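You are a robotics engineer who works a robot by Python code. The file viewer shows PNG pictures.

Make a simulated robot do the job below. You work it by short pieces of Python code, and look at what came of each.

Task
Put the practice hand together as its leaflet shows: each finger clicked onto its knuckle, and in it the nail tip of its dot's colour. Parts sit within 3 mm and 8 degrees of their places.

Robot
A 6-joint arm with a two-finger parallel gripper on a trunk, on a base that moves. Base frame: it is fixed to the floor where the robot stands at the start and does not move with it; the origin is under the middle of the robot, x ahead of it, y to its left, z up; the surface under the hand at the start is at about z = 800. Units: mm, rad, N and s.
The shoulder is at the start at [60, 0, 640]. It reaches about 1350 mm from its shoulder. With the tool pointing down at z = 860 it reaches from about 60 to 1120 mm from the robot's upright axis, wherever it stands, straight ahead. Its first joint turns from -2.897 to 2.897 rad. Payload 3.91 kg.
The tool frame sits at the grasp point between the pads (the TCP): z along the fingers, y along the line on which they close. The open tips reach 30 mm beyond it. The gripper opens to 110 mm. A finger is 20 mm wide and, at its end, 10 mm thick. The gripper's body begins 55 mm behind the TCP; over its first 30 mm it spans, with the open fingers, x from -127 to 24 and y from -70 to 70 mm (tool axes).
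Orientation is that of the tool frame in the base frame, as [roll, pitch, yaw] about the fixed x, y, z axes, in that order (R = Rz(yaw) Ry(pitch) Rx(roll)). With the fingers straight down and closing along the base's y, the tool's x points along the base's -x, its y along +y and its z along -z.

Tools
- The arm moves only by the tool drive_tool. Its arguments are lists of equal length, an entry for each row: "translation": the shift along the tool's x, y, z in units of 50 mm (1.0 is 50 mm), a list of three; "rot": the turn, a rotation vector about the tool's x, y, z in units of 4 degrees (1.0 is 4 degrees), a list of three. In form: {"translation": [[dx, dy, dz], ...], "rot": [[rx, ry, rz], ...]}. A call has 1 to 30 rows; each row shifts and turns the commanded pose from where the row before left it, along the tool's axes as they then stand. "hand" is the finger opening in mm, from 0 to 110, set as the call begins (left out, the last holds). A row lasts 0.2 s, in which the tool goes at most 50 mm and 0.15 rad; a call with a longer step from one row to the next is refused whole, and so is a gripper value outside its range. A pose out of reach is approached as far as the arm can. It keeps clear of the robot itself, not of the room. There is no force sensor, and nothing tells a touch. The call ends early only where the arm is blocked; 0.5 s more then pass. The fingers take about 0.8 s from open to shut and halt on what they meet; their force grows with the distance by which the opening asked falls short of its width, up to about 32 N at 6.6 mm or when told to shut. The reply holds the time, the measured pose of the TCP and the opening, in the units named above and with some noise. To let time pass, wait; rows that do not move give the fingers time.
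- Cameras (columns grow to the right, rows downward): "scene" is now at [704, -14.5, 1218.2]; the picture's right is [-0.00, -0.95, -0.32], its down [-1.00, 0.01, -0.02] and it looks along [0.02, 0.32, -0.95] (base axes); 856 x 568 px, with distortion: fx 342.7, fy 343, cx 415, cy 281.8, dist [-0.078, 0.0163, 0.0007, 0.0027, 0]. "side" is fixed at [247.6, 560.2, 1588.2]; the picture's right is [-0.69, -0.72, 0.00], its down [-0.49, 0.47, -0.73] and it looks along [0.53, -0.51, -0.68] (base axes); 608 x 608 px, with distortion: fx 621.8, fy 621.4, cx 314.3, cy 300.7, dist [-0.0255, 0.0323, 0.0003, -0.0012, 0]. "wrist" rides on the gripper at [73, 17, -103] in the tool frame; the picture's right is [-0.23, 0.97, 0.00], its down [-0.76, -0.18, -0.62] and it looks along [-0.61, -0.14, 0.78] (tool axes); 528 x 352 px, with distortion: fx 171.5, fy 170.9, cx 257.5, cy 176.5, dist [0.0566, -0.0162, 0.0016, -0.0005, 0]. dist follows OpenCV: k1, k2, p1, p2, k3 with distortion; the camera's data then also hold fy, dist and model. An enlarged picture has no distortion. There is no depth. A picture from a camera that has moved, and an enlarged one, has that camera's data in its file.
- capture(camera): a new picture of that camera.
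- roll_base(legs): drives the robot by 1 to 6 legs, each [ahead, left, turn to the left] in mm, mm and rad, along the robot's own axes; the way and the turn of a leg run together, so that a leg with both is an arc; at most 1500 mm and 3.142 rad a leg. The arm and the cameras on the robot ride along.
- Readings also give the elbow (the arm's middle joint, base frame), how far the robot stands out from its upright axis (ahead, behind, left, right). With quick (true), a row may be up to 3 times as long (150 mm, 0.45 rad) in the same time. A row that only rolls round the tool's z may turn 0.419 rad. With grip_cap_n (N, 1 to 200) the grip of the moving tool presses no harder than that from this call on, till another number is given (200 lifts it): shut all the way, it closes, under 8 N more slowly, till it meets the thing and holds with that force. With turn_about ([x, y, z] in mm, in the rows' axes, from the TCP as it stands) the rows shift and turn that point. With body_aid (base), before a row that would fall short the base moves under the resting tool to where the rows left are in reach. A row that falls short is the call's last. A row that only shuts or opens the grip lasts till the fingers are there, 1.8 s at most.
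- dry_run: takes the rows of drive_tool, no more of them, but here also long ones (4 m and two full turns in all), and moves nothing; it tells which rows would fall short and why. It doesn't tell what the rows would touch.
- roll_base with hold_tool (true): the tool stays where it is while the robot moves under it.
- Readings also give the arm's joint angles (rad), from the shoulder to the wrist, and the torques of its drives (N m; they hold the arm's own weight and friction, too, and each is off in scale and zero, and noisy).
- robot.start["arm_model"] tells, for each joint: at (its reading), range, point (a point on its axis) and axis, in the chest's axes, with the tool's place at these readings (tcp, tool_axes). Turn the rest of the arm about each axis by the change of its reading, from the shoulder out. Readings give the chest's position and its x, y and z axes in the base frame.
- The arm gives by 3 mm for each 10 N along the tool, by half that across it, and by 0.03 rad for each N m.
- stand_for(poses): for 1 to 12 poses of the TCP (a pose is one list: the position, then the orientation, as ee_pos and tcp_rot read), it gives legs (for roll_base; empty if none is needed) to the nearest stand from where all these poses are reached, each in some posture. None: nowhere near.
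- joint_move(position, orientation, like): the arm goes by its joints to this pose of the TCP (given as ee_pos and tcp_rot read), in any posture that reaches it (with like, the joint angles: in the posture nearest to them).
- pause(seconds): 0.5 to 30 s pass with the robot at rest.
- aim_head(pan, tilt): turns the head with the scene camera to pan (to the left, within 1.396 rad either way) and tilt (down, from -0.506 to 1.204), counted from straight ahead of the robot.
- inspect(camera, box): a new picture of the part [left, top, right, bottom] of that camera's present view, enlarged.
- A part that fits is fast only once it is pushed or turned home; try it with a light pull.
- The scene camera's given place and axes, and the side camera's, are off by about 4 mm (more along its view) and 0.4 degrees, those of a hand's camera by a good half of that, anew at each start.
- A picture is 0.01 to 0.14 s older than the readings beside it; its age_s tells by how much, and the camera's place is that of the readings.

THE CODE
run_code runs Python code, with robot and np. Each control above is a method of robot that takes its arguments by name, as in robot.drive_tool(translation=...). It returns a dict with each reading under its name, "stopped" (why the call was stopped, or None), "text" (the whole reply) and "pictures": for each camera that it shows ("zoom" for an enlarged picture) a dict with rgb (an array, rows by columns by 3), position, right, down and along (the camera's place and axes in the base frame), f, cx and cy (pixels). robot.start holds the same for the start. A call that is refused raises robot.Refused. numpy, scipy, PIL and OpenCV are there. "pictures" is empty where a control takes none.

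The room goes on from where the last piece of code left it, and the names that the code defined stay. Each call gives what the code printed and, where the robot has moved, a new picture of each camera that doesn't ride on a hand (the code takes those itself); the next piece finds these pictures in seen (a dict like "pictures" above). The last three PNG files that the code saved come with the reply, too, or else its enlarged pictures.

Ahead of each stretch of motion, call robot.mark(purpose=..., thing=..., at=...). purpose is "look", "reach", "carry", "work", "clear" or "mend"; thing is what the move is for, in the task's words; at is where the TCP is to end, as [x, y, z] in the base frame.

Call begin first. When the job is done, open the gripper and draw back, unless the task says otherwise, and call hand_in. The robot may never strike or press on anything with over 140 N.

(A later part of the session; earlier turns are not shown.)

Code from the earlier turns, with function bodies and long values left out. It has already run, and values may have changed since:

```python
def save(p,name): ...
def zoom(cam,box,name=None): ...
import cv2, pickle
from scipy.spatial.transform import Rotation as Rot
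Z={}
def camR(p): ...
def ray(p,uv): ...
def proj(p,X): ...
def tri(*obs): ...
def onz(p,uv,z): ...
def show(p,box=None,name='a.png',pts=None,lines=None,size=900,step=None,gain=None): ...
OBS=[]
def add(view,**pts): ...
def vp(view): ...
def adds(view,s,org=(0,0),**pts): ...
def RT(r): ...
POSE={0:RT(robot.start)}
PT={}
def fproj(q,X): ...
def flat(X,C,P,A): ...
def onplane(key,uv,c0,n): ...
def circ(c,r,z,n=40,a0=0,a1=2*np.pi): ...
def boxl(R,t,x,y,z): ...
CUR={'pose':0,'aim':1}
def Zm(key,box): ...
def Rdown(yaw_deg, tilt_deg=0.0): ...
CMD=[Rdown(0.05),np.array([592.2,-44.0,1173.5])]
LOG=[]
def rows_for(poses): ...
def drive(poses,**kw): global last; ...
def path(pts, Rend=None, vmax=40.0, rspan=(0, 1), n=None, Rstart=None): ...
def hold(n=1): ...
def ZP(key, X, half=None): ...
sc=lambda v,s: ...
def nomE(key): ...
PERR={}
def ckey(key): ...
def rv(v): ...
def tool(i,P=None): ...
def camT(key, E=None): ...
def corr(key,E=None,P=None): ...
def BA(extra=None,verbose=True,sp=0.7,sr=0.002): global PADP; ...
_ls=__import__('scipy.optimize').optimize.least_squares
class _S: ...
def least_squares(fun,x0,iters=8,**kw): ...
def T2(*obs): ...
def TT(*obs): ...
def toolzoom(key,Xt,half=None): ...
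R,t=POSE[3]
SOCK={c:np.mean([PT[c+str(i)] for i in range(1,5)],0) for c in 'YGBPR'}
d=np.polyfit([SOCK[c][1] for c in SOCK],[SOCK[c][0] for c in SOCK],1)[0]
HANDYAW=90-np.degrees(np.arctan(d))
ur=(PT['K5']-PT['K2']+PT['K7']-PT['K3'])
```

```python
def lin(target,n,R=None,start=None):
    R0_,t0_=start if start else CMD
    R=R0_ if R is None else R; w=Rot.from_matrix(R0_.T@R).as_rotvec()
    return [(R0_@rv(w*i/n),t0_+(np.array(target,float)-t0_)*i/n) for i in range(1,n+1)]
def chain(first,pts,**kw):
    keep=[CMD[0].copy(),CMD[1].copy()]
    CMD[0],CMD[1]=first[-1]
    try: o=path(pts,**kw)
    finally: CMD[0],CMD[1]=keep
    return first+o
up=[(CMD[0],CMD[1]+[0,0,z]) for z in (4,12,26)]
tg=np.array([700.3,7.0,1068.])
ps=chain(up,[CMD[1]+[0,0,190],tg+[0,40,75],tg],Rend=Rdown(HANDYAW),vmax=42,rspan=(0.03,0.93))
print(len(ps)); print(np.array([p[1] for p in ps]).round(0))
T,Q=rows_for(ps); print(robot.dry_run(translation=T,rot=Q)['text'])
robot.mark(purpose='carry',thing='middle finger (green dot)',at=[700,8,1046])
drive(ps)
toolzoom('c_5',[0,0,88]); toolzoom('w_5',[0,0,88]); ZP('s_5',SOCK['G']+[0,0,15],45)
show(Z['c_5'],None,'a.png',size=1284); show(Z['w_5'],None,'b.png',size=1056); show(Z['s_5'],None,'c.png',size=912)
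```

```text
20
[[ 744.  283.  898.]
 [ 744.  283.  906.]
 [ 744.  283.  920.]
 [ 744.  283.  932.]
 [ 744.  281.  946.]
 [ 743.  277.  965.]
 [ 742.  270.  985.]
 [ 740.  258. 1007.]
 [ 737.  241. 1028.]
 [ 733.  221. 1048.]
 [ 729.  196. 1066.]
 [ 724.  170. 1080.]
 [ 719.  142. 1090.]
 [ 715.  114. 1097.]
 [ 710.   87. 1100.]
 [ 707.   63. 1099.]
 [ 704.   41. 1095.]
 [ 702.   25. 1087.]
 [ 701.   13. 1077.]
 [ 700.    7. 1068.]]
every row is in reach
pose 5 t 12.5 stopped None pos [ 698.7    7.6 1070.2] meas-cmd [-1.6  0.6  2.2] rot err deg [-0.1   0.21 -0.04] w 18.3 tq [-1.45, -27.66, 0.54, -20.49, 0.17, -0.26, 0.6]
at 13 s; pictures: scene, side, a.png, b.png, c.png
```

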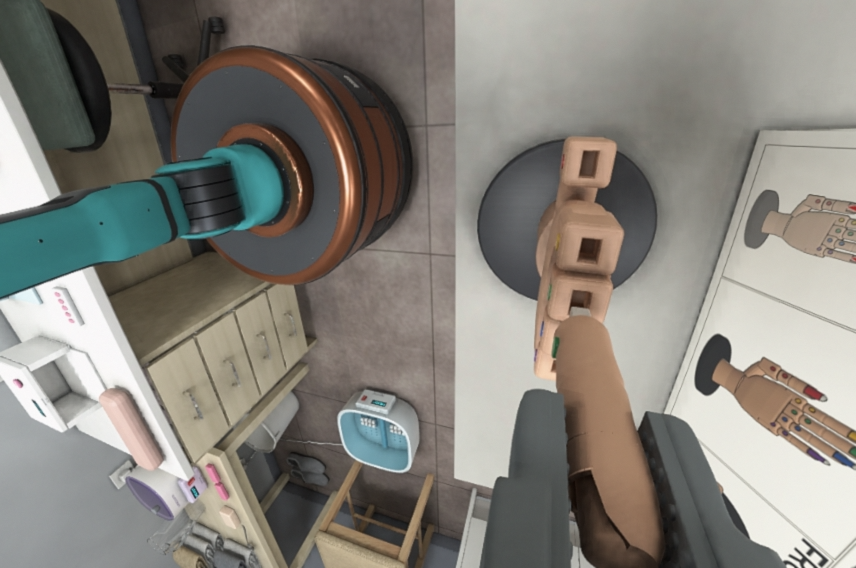

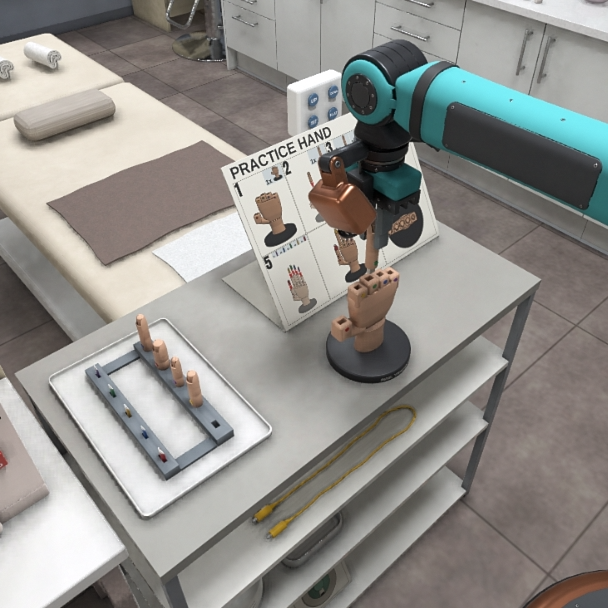

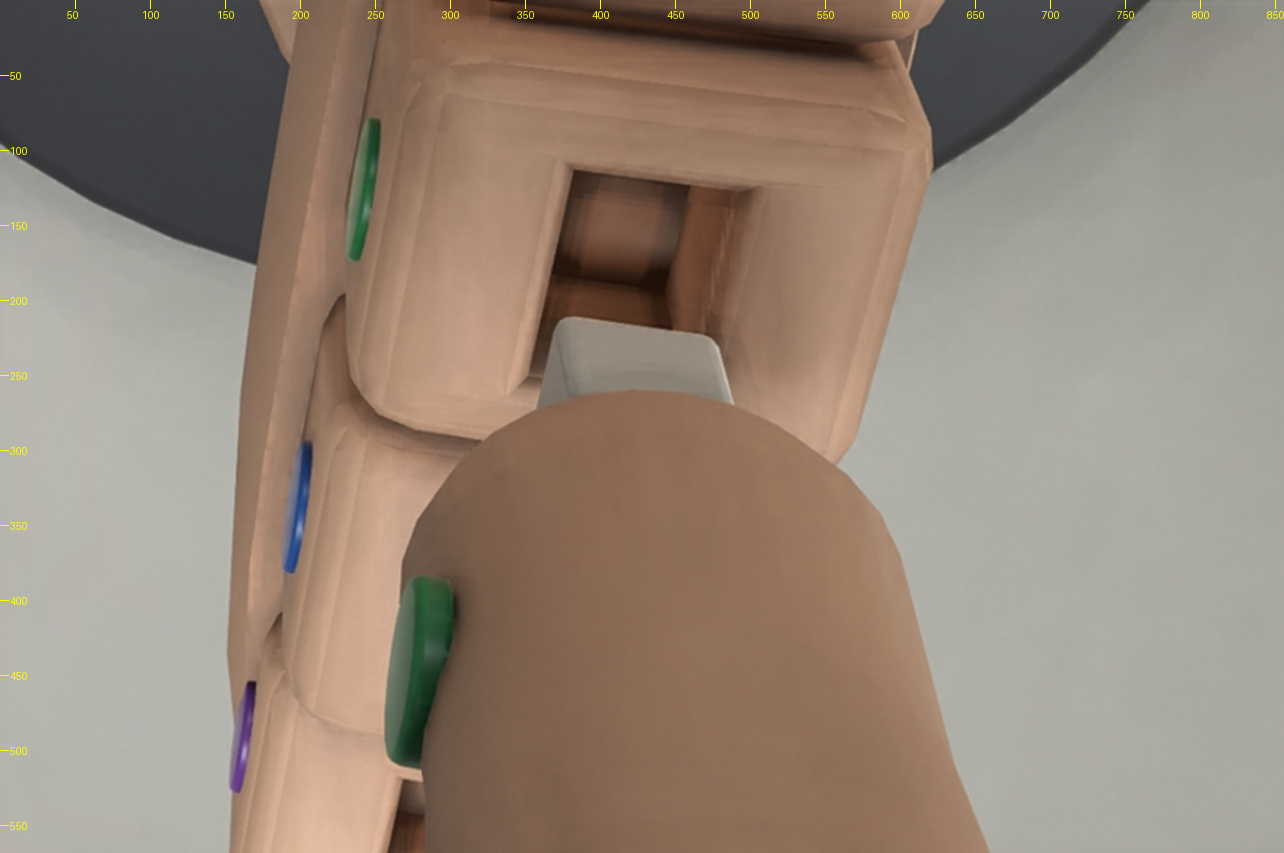

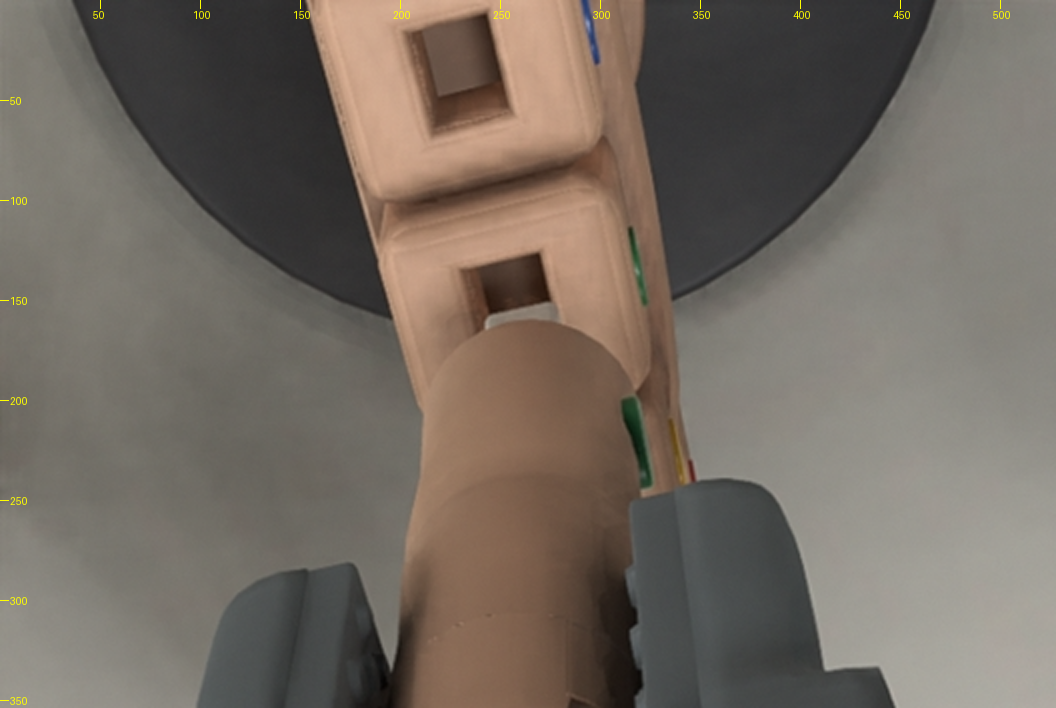

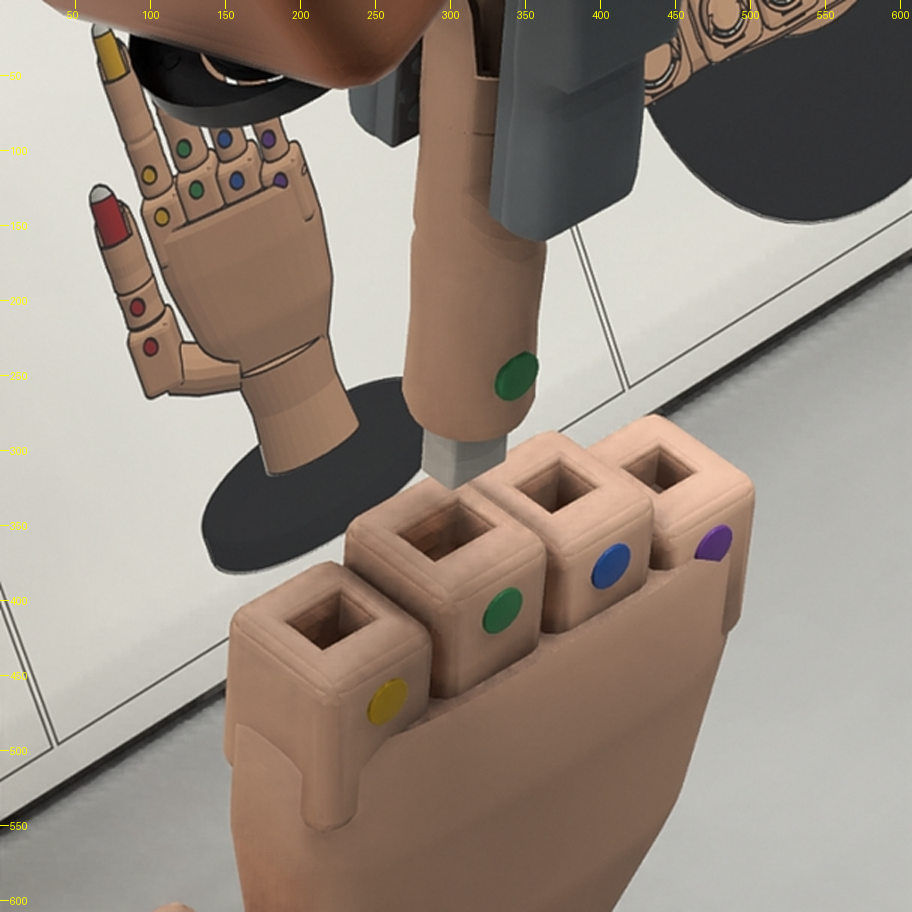

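```python
Zm('c_5b',[510,130,690,280]); Zm('c_5c',[690,130,856,300]); Zm('w_5b',[205,45,293,104])
show(Z['c_5b'],None,'a.png',size=1284); show(Z['c_5c'],None,'b.png',size=1284); show(Z['w_5b'],None,'c.png',size=1056)
```

```text
at 13 s; pictures: a.png, b.png, c.png
```

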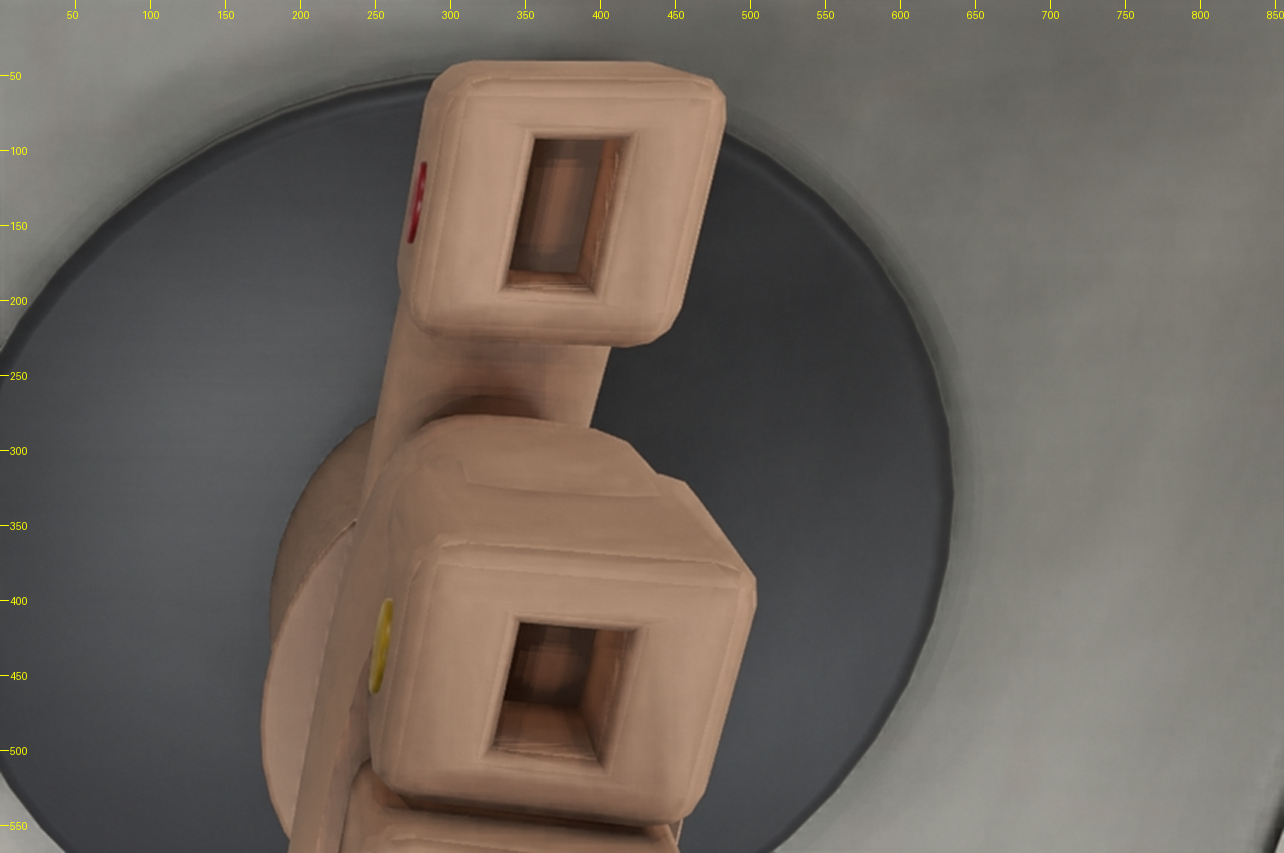

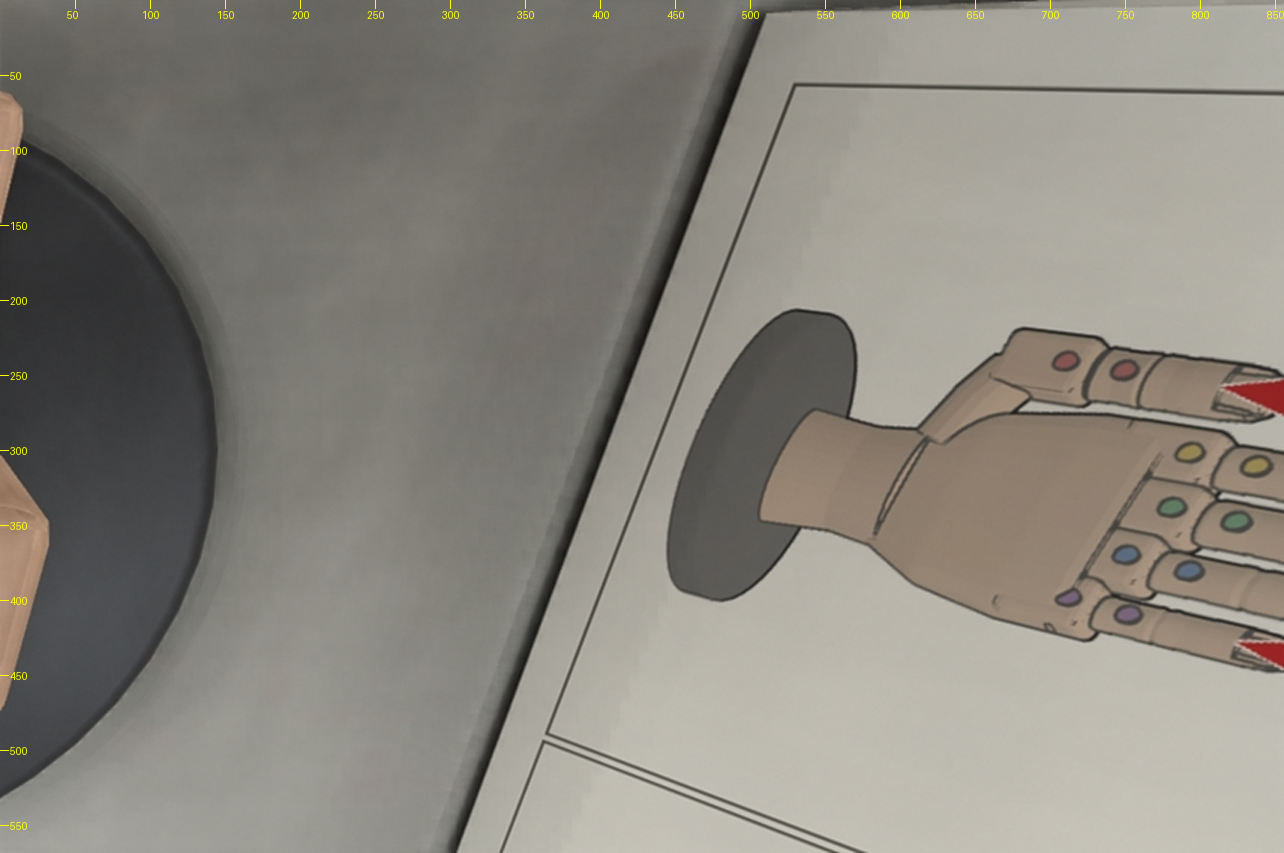

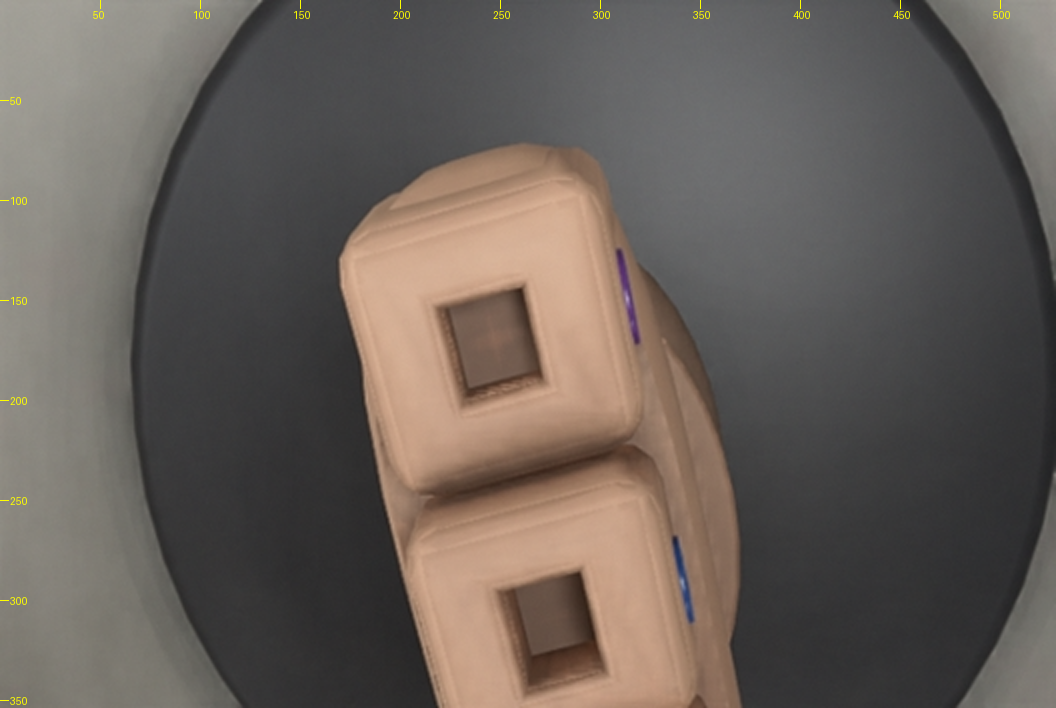

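```python
adds('c_5',1.5,G4=(568,163),G1=(757,187),G3=(520,382))
adds('w_5',2,G2=(461,269),G3=(543,252),B2=(408,32),B3=(490,12),B4=(514,117),B1=(430,137))
adds('c_5b',1.5,R4=(533,134),R1=(630,134),R2=(597,294),R3=(503,292),Y4=(517,618),Y1=(640,627),Y2=(602,768),Y3=(491,754))
adds('c_5c',1.5,L1=(795,84),L2=(547,733))
adds('w_5b',2,P2=(436,307),P3=(525,283),P4=(547,384),P1=(464,406),B2=(498,590),B3=(583,567),B4=(609,675),B1=(526,698))
BA(flat,sp=1.0)
def sockets():
    global SOCK,HANDYAW
    SOCK={c:np.mean([PT[c+str(i)] for i in range(1,5)],0) for c in 'YGBPR'}
    d=np.polyfit([SOCK[c][1] for c in SOCK],[SOCK[c][0] for c in SOCK],1)[0]
    HANDYAW=90-np.degrees(np.arctan(d)); print(SOCK,HANDYAW)
sockets()
def fitpeg(obs,x0,pose):
    Rt,tt=tool(pose)
    def pts(x): return [x[:3]+rv([0,0,x[5]])@np.array([sx*x[3],sy*x[4],0]) for v,sx,sy,uv in obs]
    def f(x): return np.concatenate([proj(corr(o[0]),tt+Rt@P)-o[3] for o,P in zip(obs,pts(x))]+[[x[5]/0.05]])
    s=_ls(f,x0); return s.x,s.fun
x,res=fitpeg([('c_5',-1,1,sc((560,314),1.5)),('c_5',-1,-1,sc((715,337),1.5)),('w_5',1,-1,sc((484,317),2)),('w_5',1,1,sc((556,301),2)),('s_5',-1,-1,sc((422,469),1.5)),('s_5',-1,1,sc((453,491),1.5)),('s_5',1,1,sc((506,460),1.5))],np.array([0,0,88,5.5,3.3,0]),5)
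print(x,np.degrees(x[5]),res)
Rt,tt=tool(5); print('tool',tt,'true-cmd',tt-CMD[1],np.degrees(Rot.from_matrix(Rt@CMD[0].T).as_rotvec()),'peg',tt+Rt@x[:3],'socket-peg',SOCK['G']-(tt+Rt@x[:3]))
for c in 'YGBPR':
    q=np.array([PT[c+str(i)] for i in range(1,5)]); print(c,np.linalg.norm(q[0]-q[1]+q[3]-q[2])/2,np.linalg.norm(q[0]-q[3]+q[1]-q[2])/2)
```

```text
c_1 0.48 c_2 0.80 c_2a 0.51 c_2b 0.36 c_3 0.27 c_3a 0.61 c_5 0.93 c_5b 0.78 c_5c 0.22 c_h 1.53 c_h1 0.75 c_l 0.25 c_l2 0.23 c_r1 0.58 s_2a 0.42 s_f2 0.45 s_h 0.79 s_l 0.25 s_l2 0.36 s_n2 0.81 s_r 0.55 s_t 0.46 w_2a 0.91 w_2g 0.44 w_3 0.26 w_3a 0.60 w_5 1.57 w_5b 1.16 w_h 0.43 w_r2 0.62
[('c_h', 'G3', [-2.1, 0.4]), ('c_h', 'B3', [-2.4, -0.7]), ('c_h', 'P1', [2.7, 1.2]), ('c_h', 'P4', [2.7, -0.6]), ('w_5', 'B2', [-2.4, -0.6]), ('w_5b', 'P1', [-0.4, 2.2])]
pads [ 9.53  0.93 30.02] [[-0.0, 0.2], [0.1, -0.6], [0.1, 0.5], [0.4, 0.2], [0.0, -0.7], [-0.0, 0.6]]
c0 [-1.78 -5.58 -6.03] [-0.12  0.04 -0.1 ]
c1 [-6.42 -5.1  -4.14] [-0.13  0.04 -0.09]
s [-0.53 -0.59 -0.97] [ 0.35 -0.03  0.21]
w [-0.    0.41 -1.97] [ 0.22 -0.02  0.16]
pose 0 [0.45 0.42 0.11] [ 0.07 -0.04 -0.04]
pose 1 [-0.32  0.58  0.07] [-0.01 -0.01 -0.03]
pose 2 [-1.25  0.3  -0.42] [-0.04  0.04  0.05]
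pose 3 [ 0.33 -0.92 -0.06] [-0.01 -0.    0.  ]
pose 5 [ 0.76 -0.41  0.24] [ 0.03 -0.03 -0.01]
{'Y': array([702.17,  30.97, 965.74]), 'G': array([700.46,   8.13, 970.81]), 'B': array([698.7 , -14.77, 966.9 ]), 'P': array([696.97, -37.54, 957.82]), 'R': array([704.42,  60.39, 911.62])} 85.6490059749533
[-0.67  0.77 85.91  5.51  3.29 -0.01] -0.4076847029912766 [-0.26  0.48  0.38 -0.2   1.23  0.05 -0.62 -0.18 -0.28  0.08 -0.46  0.25  0.18  0.18 -0.14]
tool [ 699.46    7.19 1070.44] true-cmd [-0.84  0.19  2.44] [-0.07  0.18 -0.05] peg [698.47   7.82 984.54] socket-peg [  1.98   0.31 -13.73]
Y 11.41967179921765 8.331300611862948
G 12.93616039927766 8.462049100899936
B 9.96064396594788 8.456068729982443
P 8.474315140390043 8.409430568125345
R 14.446586971224606 8.371706103730114
at 13 s; pictures: none, as the robot has not moved
```

```python
def Kof(q): return np.array([[q['f'],0,q['cx']],[0,q['f'],q['cy']],[0,0,1.]])
def Pof(q):
    R=np.array([q['right'],q['down'],q['along']]); return Kof(q)@np.c_[R,-R@q['position']]
def gray(k):
    if '_g' not in Z[k]: Z[k]['_g']=cv2.GaussianBlur(Z[k]['rgb'].astype(np.float32),(0,0),1.0)
    return Z[k]['_g']
def track(new,refs,names=None,rad=2.0,search=3.0,thr=0.88,verbose=True):
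    q1=corr(new); H1,W1=Z[new]['rgb'].shape[:2]; best={}
    for n,v,uv in list(OBS):
        if v not in refs or n not in PT or (names and not any(n.startswith(a) for a in names)): continue
        X=PT[n]; u1=proj(q1,X); s=q1['f']/((X-q1['position'])@q1['along'])
        h=int(max(8,rad*s)); m=int(search*s)
        if not(h+2<u1[0]<W1-h-2 and h+2<u1[1]<H1-h-2): continue
        q0=corr(v); M=np.array([[1,0,X[0]],[0,1,X[1]],[0,0,X[2]],[0,0,1.]])
        Hm=(Pof(q0)@M)@np.linalg.inv(Pof(q1)@M)
        Tm=np.array([[1,0,u1[0]-h],[0,1,u1[1]-h],[0,0,1.]])
        tpl=cv2.warpPerspective(gray(v),Hm@Tm,(2*h+1,2*h+1),flags=cv2.INTER_LINEAR|cv2.WARP_INVERSE_MAP,borderMode=cv2.BORDER_REPLICATE)
        l,t=max(0,int(u1[0])-h-m),max(0,int(u1[1])-h-m); win=gray(new)[t:int(u1[1])+h+m+1,l:int(u1[0])+h+m+1]
        if win.shape[0]<2*h+4 or win.shape[1]<2*h+4: continue
        C=cv2.matchTemplate(win,tpl,cv2.TM_CCOEFF_NORMED); j,i=np.unravel_index(C.argmax(),C.shape)
        if C[j,i]<thr or not(0<i<C.shape[1]-1 and 0<j<C.shape[0]-1): continue
        dx=.5*(C[j,i-1]-C[j,i+1])/(C[j,i-1]-2*C[j,i]+C[j,i+1]); dy=.5*(C[j-1,i]-C[j+1,i])/(C[j-1,i]-2*C[j,i]+C[j+1,i])
        if n not in best or C[j,i]>best[n][0]: best[n]=(C[j,i],(l+i+h+dx,t+j+h+dy))
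    if verbose: print(new,{n:round(float(b[0]),2) for n,b in best.items()})
    return [(n,new,b[1]) for n,b in best.items()]
TRUE={}
def guess(pose,ref):
    # start value: the last located pose plus the commanded change
    c={l[0]:l for l in LOG}; Rr,tr=tool(ref)
    t=tr+c[pose][2]-c[ref][2]; R=(Rr@c[ref][1].T)@c[pose][1]
    PERR[pose]=np.r_[t-POSE[pose][1],Rot.from_matrix(R@POSE[pose][0].T).as_rotvec()]
def locate(pose,obs,sr=0.0012):
    def f(x):
        P={pose:x}; r=[]
        for n,v,uv in obs:
            q=corr(v,None,P); d=np.linalg.norm(PT[n]-q['position']); r+=list((fproj(q,PT[n][None])[0]-uv)/np.hypot(.7,.08*q['f']/d))
        return np.r_[r,x[:3]/3,x[3:]/sr]
    s=_ls(f,PERR.get(pose,np.zeros(6)),x_scale=[1,1,1,.003,.003,.003],loss='soft_l1'); PERR[pose]=s.x
    R,t=tool(pose); c={l[0]:l for l in LOG}[pose]
    e=np.linalg.norm(s.fun[:-6].reshape(-1,2),axis=1)
    print('located',pose,t,'true-cmd',t-c[2],np.degrees(Rot.from_matrix(R@c[1].T).as_rotvec()),'n',len(obs),'res',np.median(e).round(2),e.max().round(2))
    return R,t
PEG=x[:3].copy()
d=SOCK['G']-(tt+Rt@PEG)
drive([(CMD[0],CMD[1]+[d[0]*a,d[1]*a,(d[2]+2)*b]) for a,b in((.6,.3),(1,.7),(1,1))])
guess(6,5)
toolzoom('c_6',[0,0,80]); toolzoom('w_6',[10,0,86]); Zm('c_6b',[510,110,690,260]); ZP('s_6',SOCK['G']+[0,0,15],45)
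ob=track('c_6',['c_5','c_5b'])+track('c_6b',['c_5','c_5b'])+track('w_6',['w_5','w_5b'])
Rt,tt=locate(6,ob); print('socket-peg',SOCK['G']-(tt+Rt@PEG))
show(Z['c_6'],None,'a.png',size=1284); show(Z['w_6'],None,'b.png',size=1056); show(Z['s_6'],(200,200,420,420),'c.png',size=880)
```

```text
pose 6 t 13.6 stopped None pos [ 701.     7.5 1058.8] meas-cmd [-1.28  0.19  2.53] rot err deg [-0.1   0.21 -0.04] w 18.3 tq [0.02, -29.41, 0.89, -20.47, 0.03, -0.2, 0.51]
c_6 {'G4': 0.88}
c_6b {'R4': 1.0, 'R1': 1.0, 'R2': 1.0, 'R3': 1.0, 'Y4': 1.0, 'Y1': 1.0}
w_6 {'G2': 0.98, 'G3': 0.98, 'B2': 0.99, 'B3': 1.0, 'B4': 0.99, 'B1': 1.0}
located 6 [ 702.02    8.3  1058.77] true-cmd [-0.27  0.99  2.5 ] [-0.08  0.21 -0.04] n 13 res 0.6 4.02
socket-peg [-0.53 -0.77 -2.06]
at 14 s; pictures: scene, side, a.png, b.png, c.png
```

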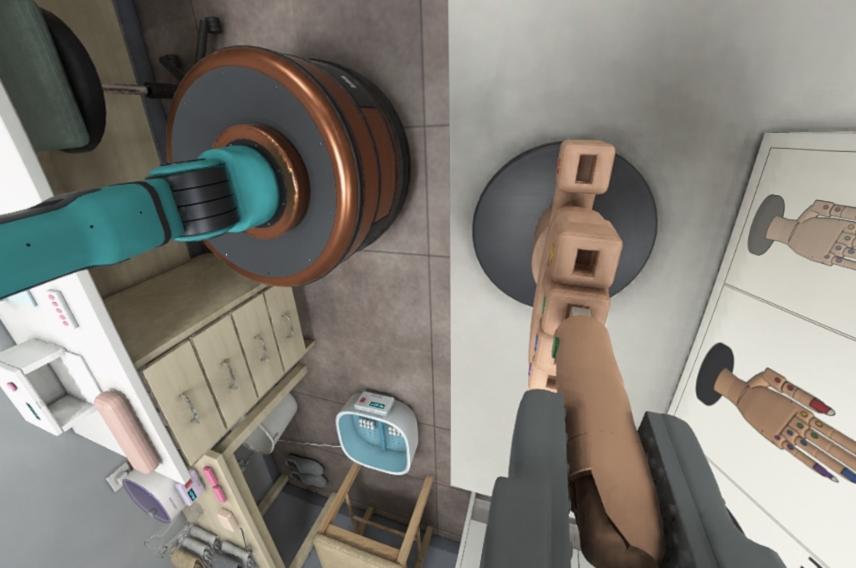

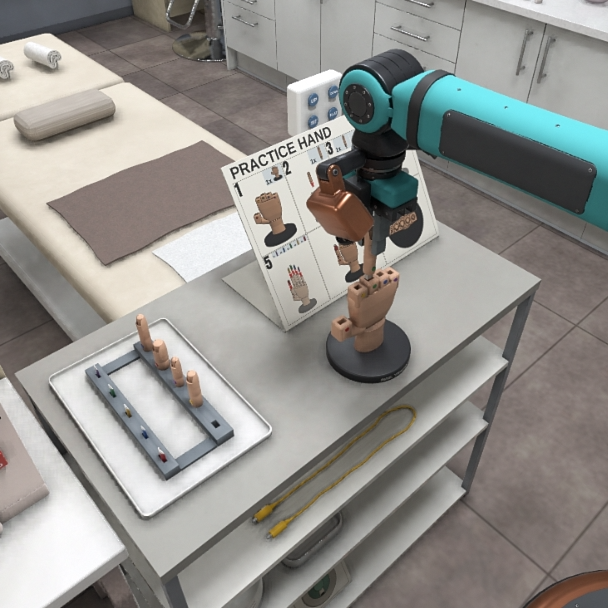

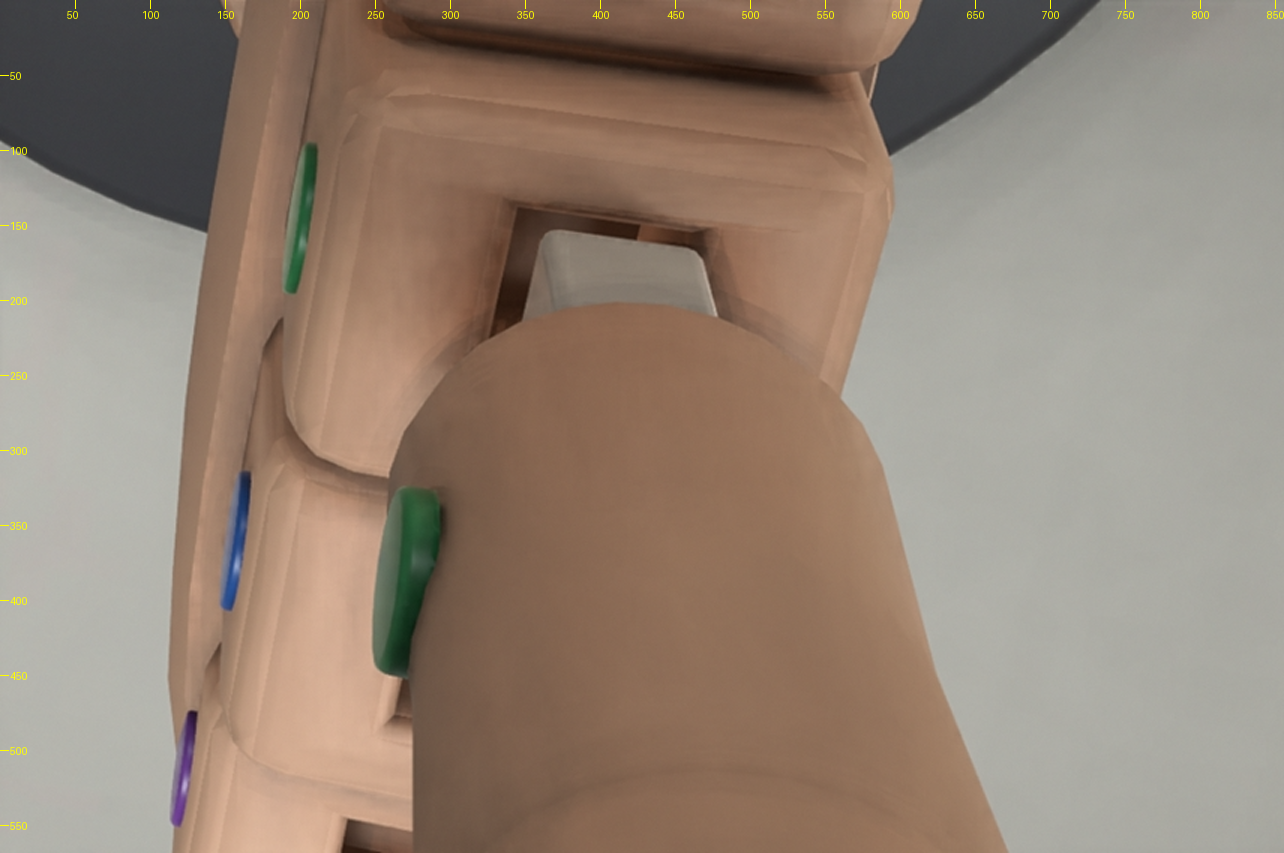

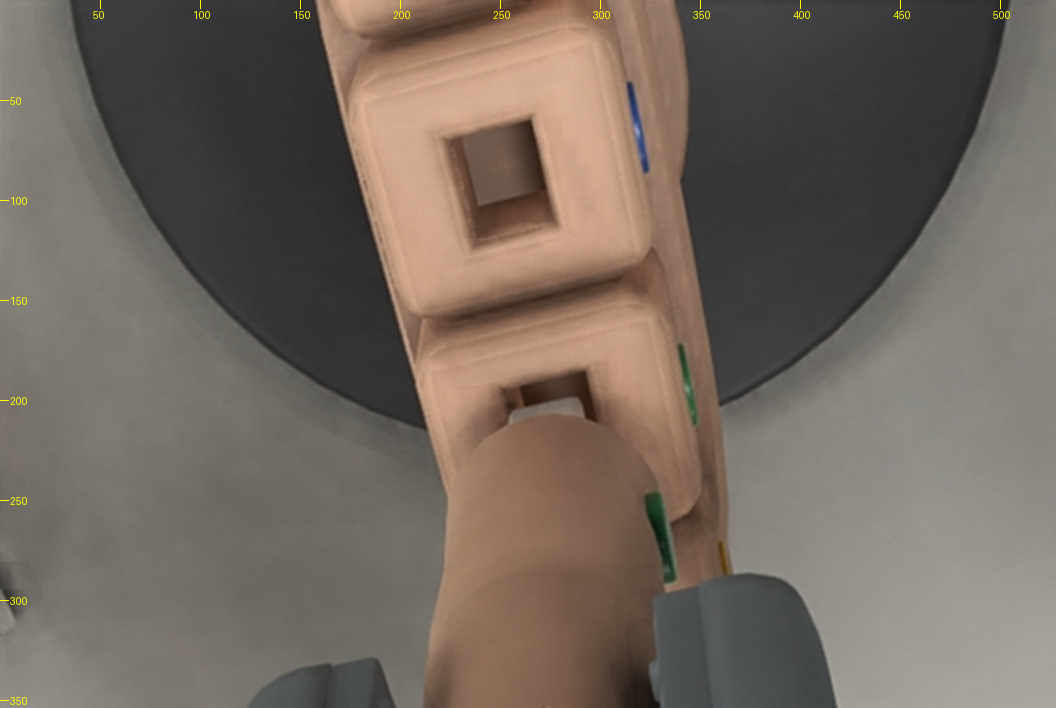

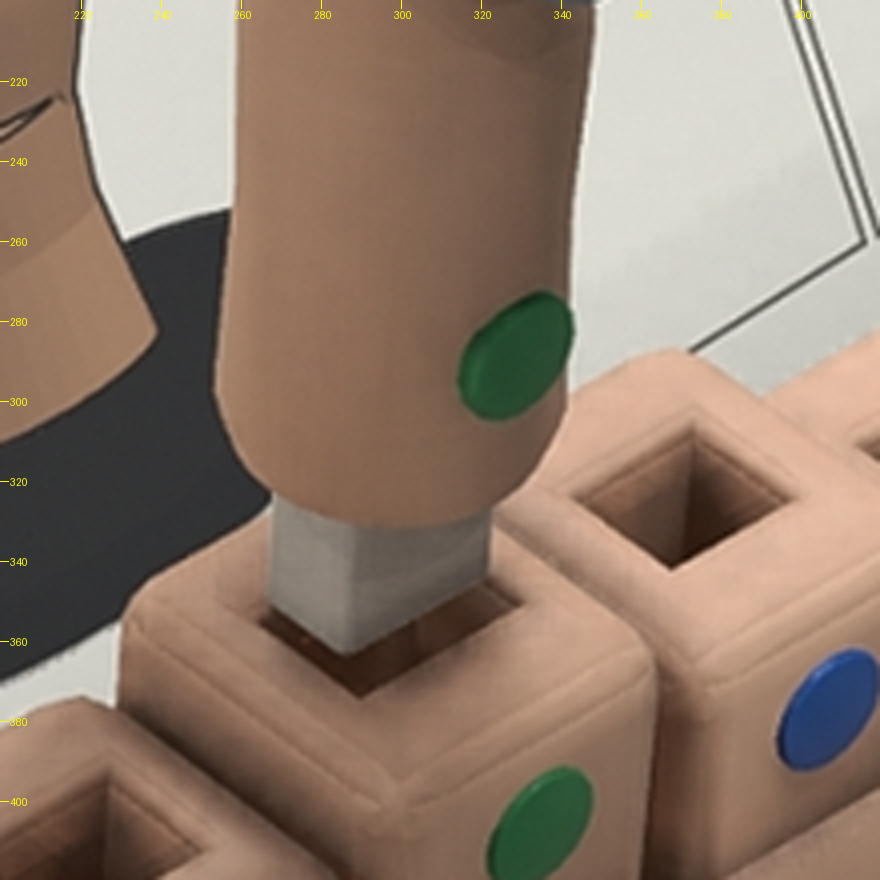

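```python
robot.mark(purpose='work',thing='middle finger (green dot)',at=[701,7.5,1046])
b=CMD[1].copy()
drive([(CMD[0],b+[-.5,-.7,z]) for z in (-0.7,-2.5,-5,-8,-11,-13,-14.5)])
def loc_hand(prev,refs_c,refs_w,extra=()):
    i=CUR['pose']; guess(i,prev)
    ob=[]
    ZP('c_%da'%i,(SOCK['R']+SOCK['Y'])/2,90); ob+=track('c_%da'%i,refs_c,verbose=False)
    ZP('w_%da'%i,(SOCK['P']+SOCK['B'])/2); ob+=track('w_%da'%i,refs_w,verbose=False)
    print([o[0] for o in ob])
    return locate(i,ob)
Rt,tt=loc_hand(6,['c_5','c_5b'],['w_5','w_5b']); print('socket-peg',SOCK['G']-(tt+Rt@PEG))
ZP('s_7',SOCK['G']+[0,0,15],45); show(Z['s_7'],(200,200,420,420),'c.png',size=880)
toolzoom('c_7',[0,0,10],100); show(Z['c_7'],None,'a.png',size=1284)
```

```text
pose 7 t 15.2 stopped None pos [ 699.3    7.3 1046.4] meas-cmd [-2.48  0.69  4.63] rot err deg [-0.19 -0.19 -0.04] w 18.4 tq [-0.94, -24.04, 0.45, -19.13, 0.25, 0.09, 0.52]
['R2', 'R3', 'Y4', 'Y1', 'B2', 'B3', 'B4', 'B1', 'P2', 'P3', 'P4', 'P1']
located 7 [ 700.5     7.72 1045.9 ] true-cmd [-1.28  1.11  4.13] [-0.19 -0.19 -0.02] n 12 res 0.5 0.84
socket-peg [ 0.37 -0.04 10.82]
at 15 s; pictures: scene, side, c.png, a.png
```

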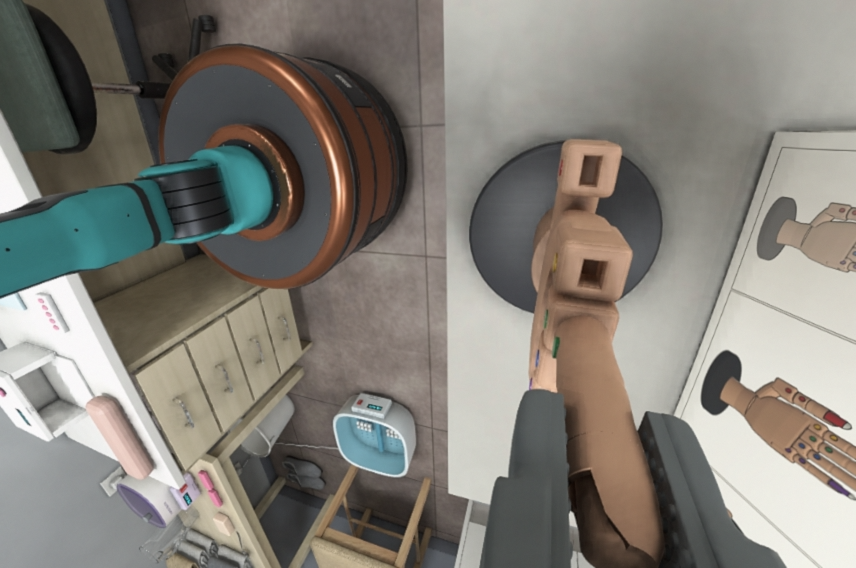

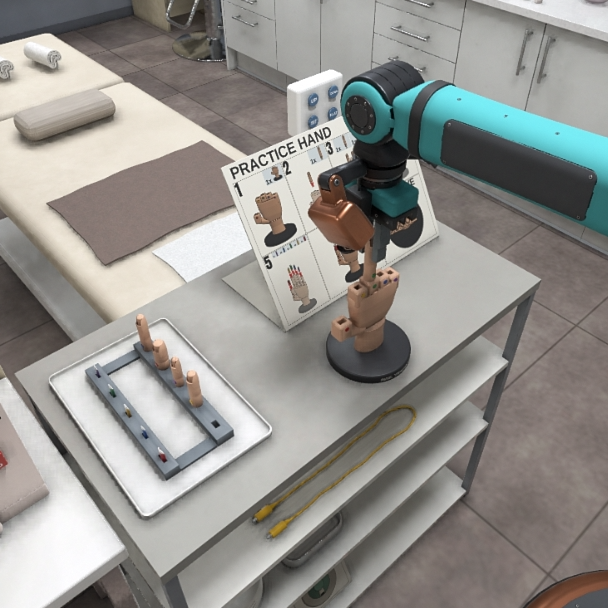

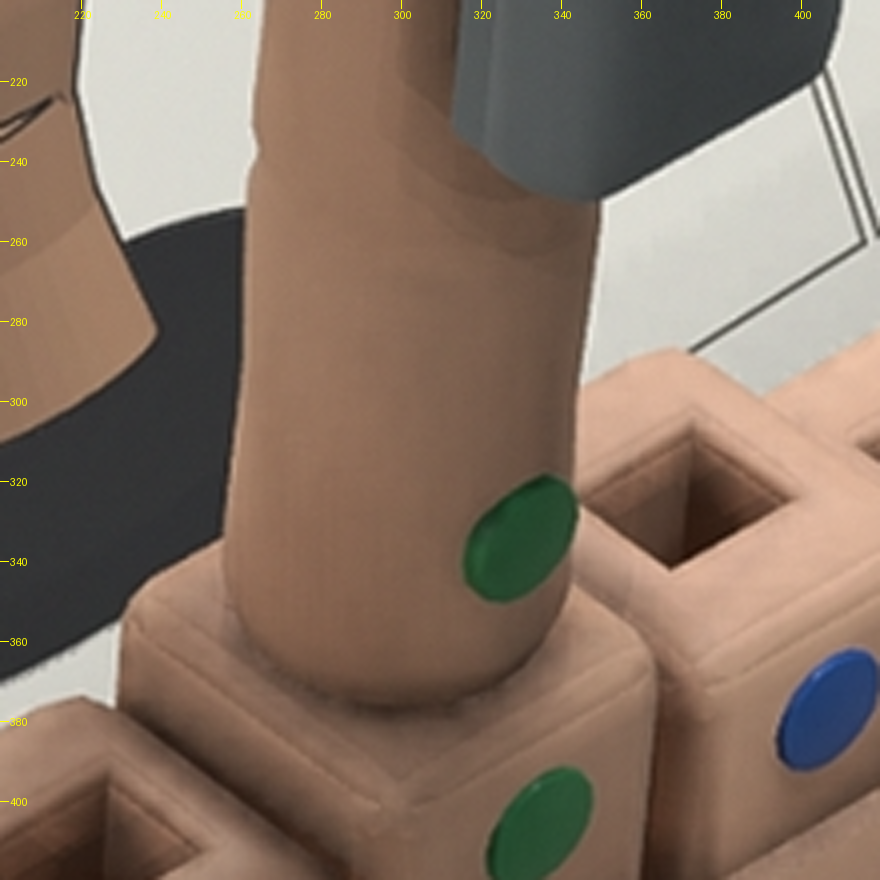

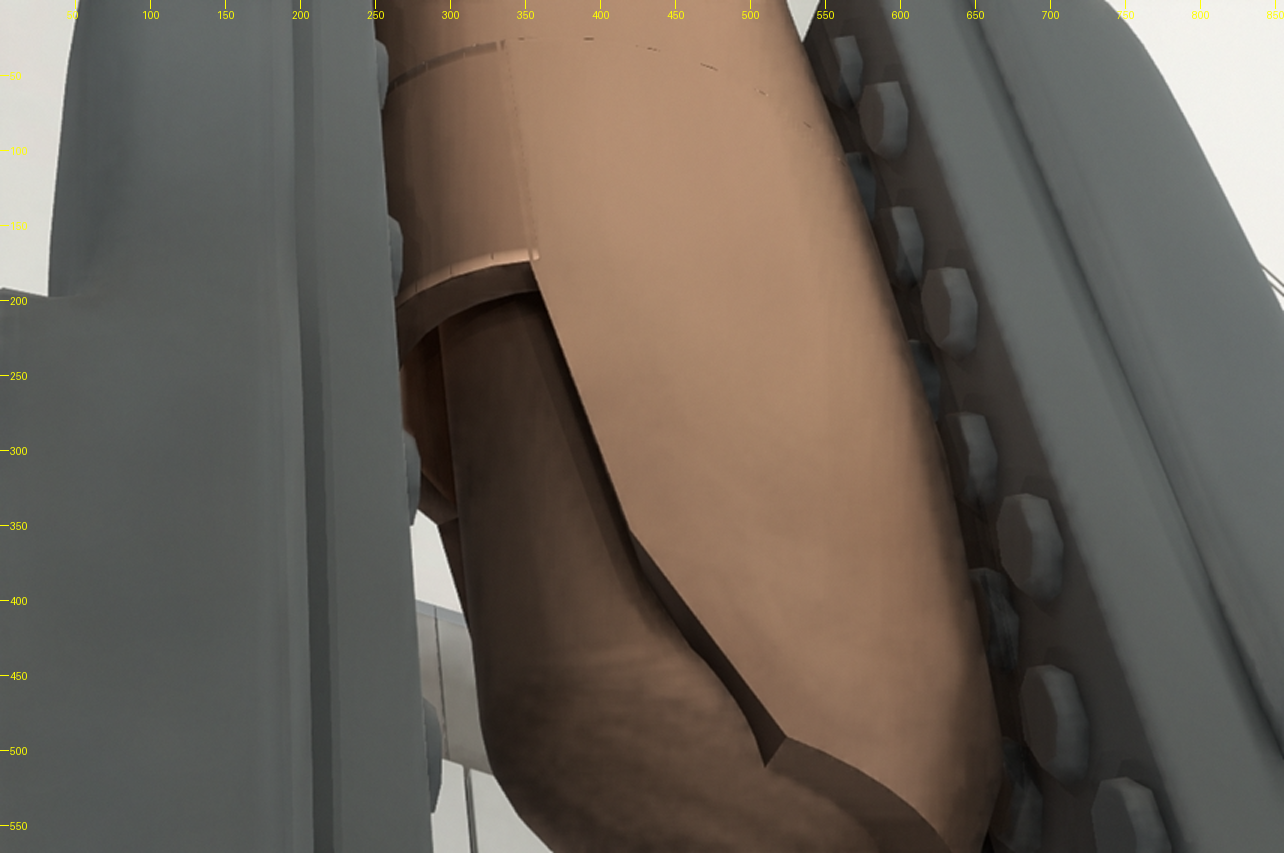

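```python
b=CMD[1].copy()
drive([(CMD[0],b+[0,0,z]) for z in (-2,-4)])
Rt,tt=loc_hand(7,['c_5','c_5b'],['w_5','w_5b']); print('socket-peg',SOCK['G']-(tt+Rt@PEG))
ZP('s_8',SOCK['G']+[0,0,15],45); show(Z['s_8'],(200,200,420,420),'c.png',size=880)
toolzoom('c_8',[0,0,10],100); show(Z['c_8'],None,'a.png',size=1284)
```

```text
pose 8 t 15.9 stopped None pos [ 699.3    7.3 1046.4] meas-cmd [-2.48  0.69  8.63] rot err deg [-0.19 -0.19 -0.04] w 18.6 tq [-0.77, -19.82, 0.44, -12.12, 0.18, -0.16, 0.51]
['R2', 'R3', 'Y4', 'Y1', 'B2', 'B3', 'B4', 'B1', 'P2', 'P3', 'P4', 'P1']
located 8 [ 700.47    7.73 1045.92] true-cmd [-1.31  1.12  8.15] [-0.19 -0.2  -0.02] n 12 res 0.43 1.08
socket-peg [ 0.39 -0.05 10.79]
at 16 s; pictures: scene, side, c.png, a.png
```

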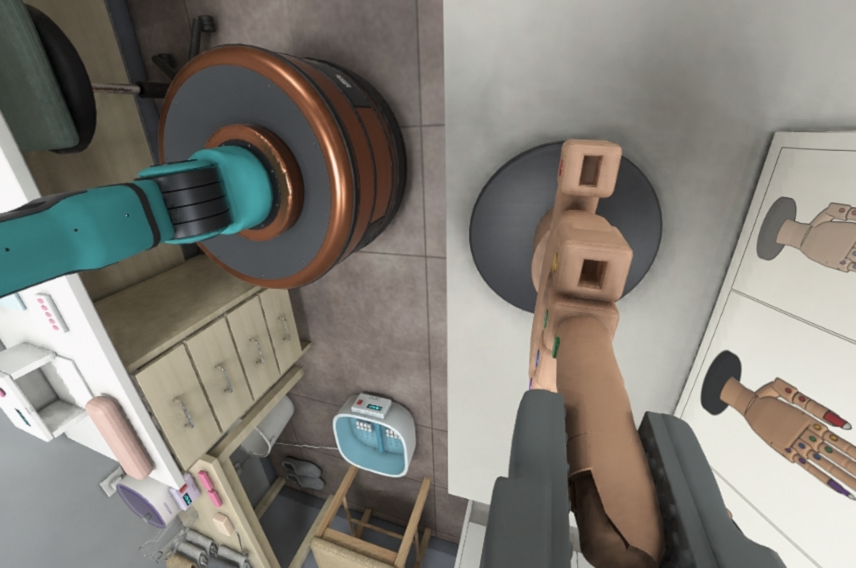

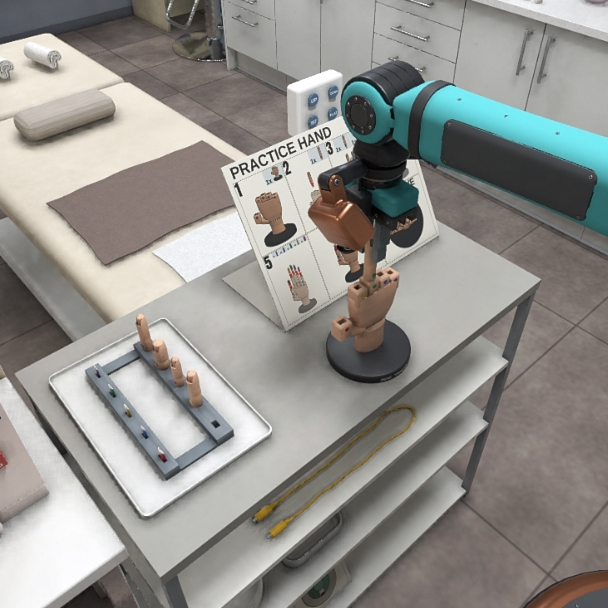

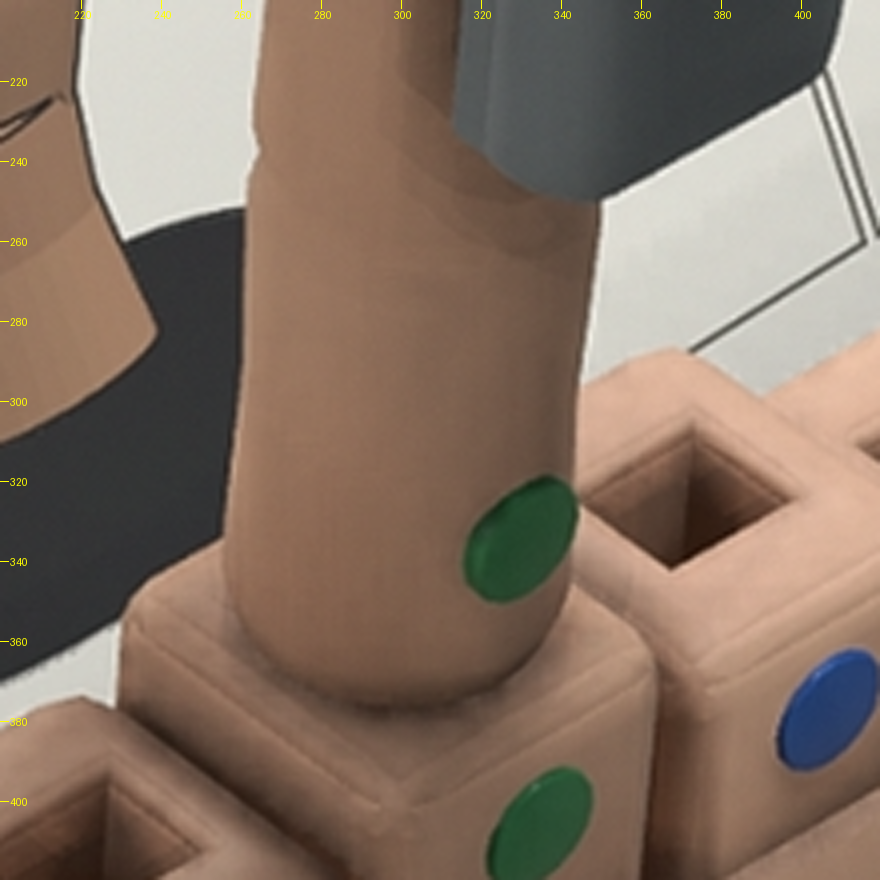

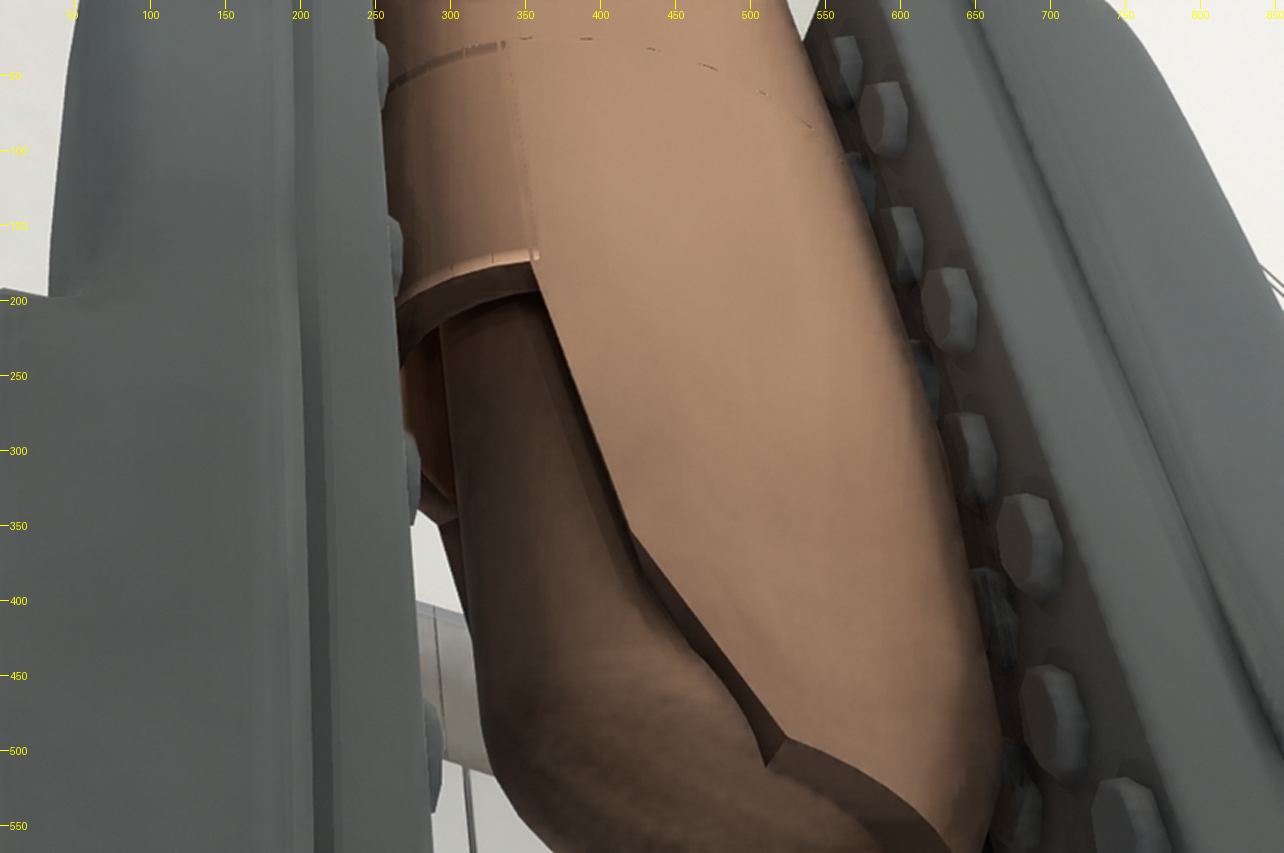

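```python
b=CMD[1].copy()
drive([(CMD[0],b+[0,0,z]) for z in (4,6.5,8)])
Rt,tt=loc_hand(8,['c_5','c_5b'],['w_5','w_5b']); print('socket-peg',SOCK['G']-(tt+Rt@PEG))
ZP('s_9',SOCK['G']+[0,0,15],45); show(Z['s_9'],(200,200,420,420),'c.png',size=880)
```

```text
pose 9 t 16.8 stopped None pos [ 699.4    7.3 1046.4] meas-cmd [-2.38  0.69  0.63] rot err deg [-0.19 -0.19 -0.04] w 18.6 tq [-1.05, -30.04, 0.77, -23.7, 0.24, -0.34, 0.55]
['R4', 'R1', 'R2', 'R3', 'Y4', 'B2', 'B3', 'B4', 'B1', 'P2', 'P3', 'P4', 'P1']
located 9 [ 700.46    7.69 1045.86] true-cmd [-1.32  1.09  0.09] [-0.16 -0.2  -0.03] n 13 res 0.47 1.09
socket-peg [ 0.4  -0.05 10.85]
at 17 s; pictures: scene, side, c.png
```

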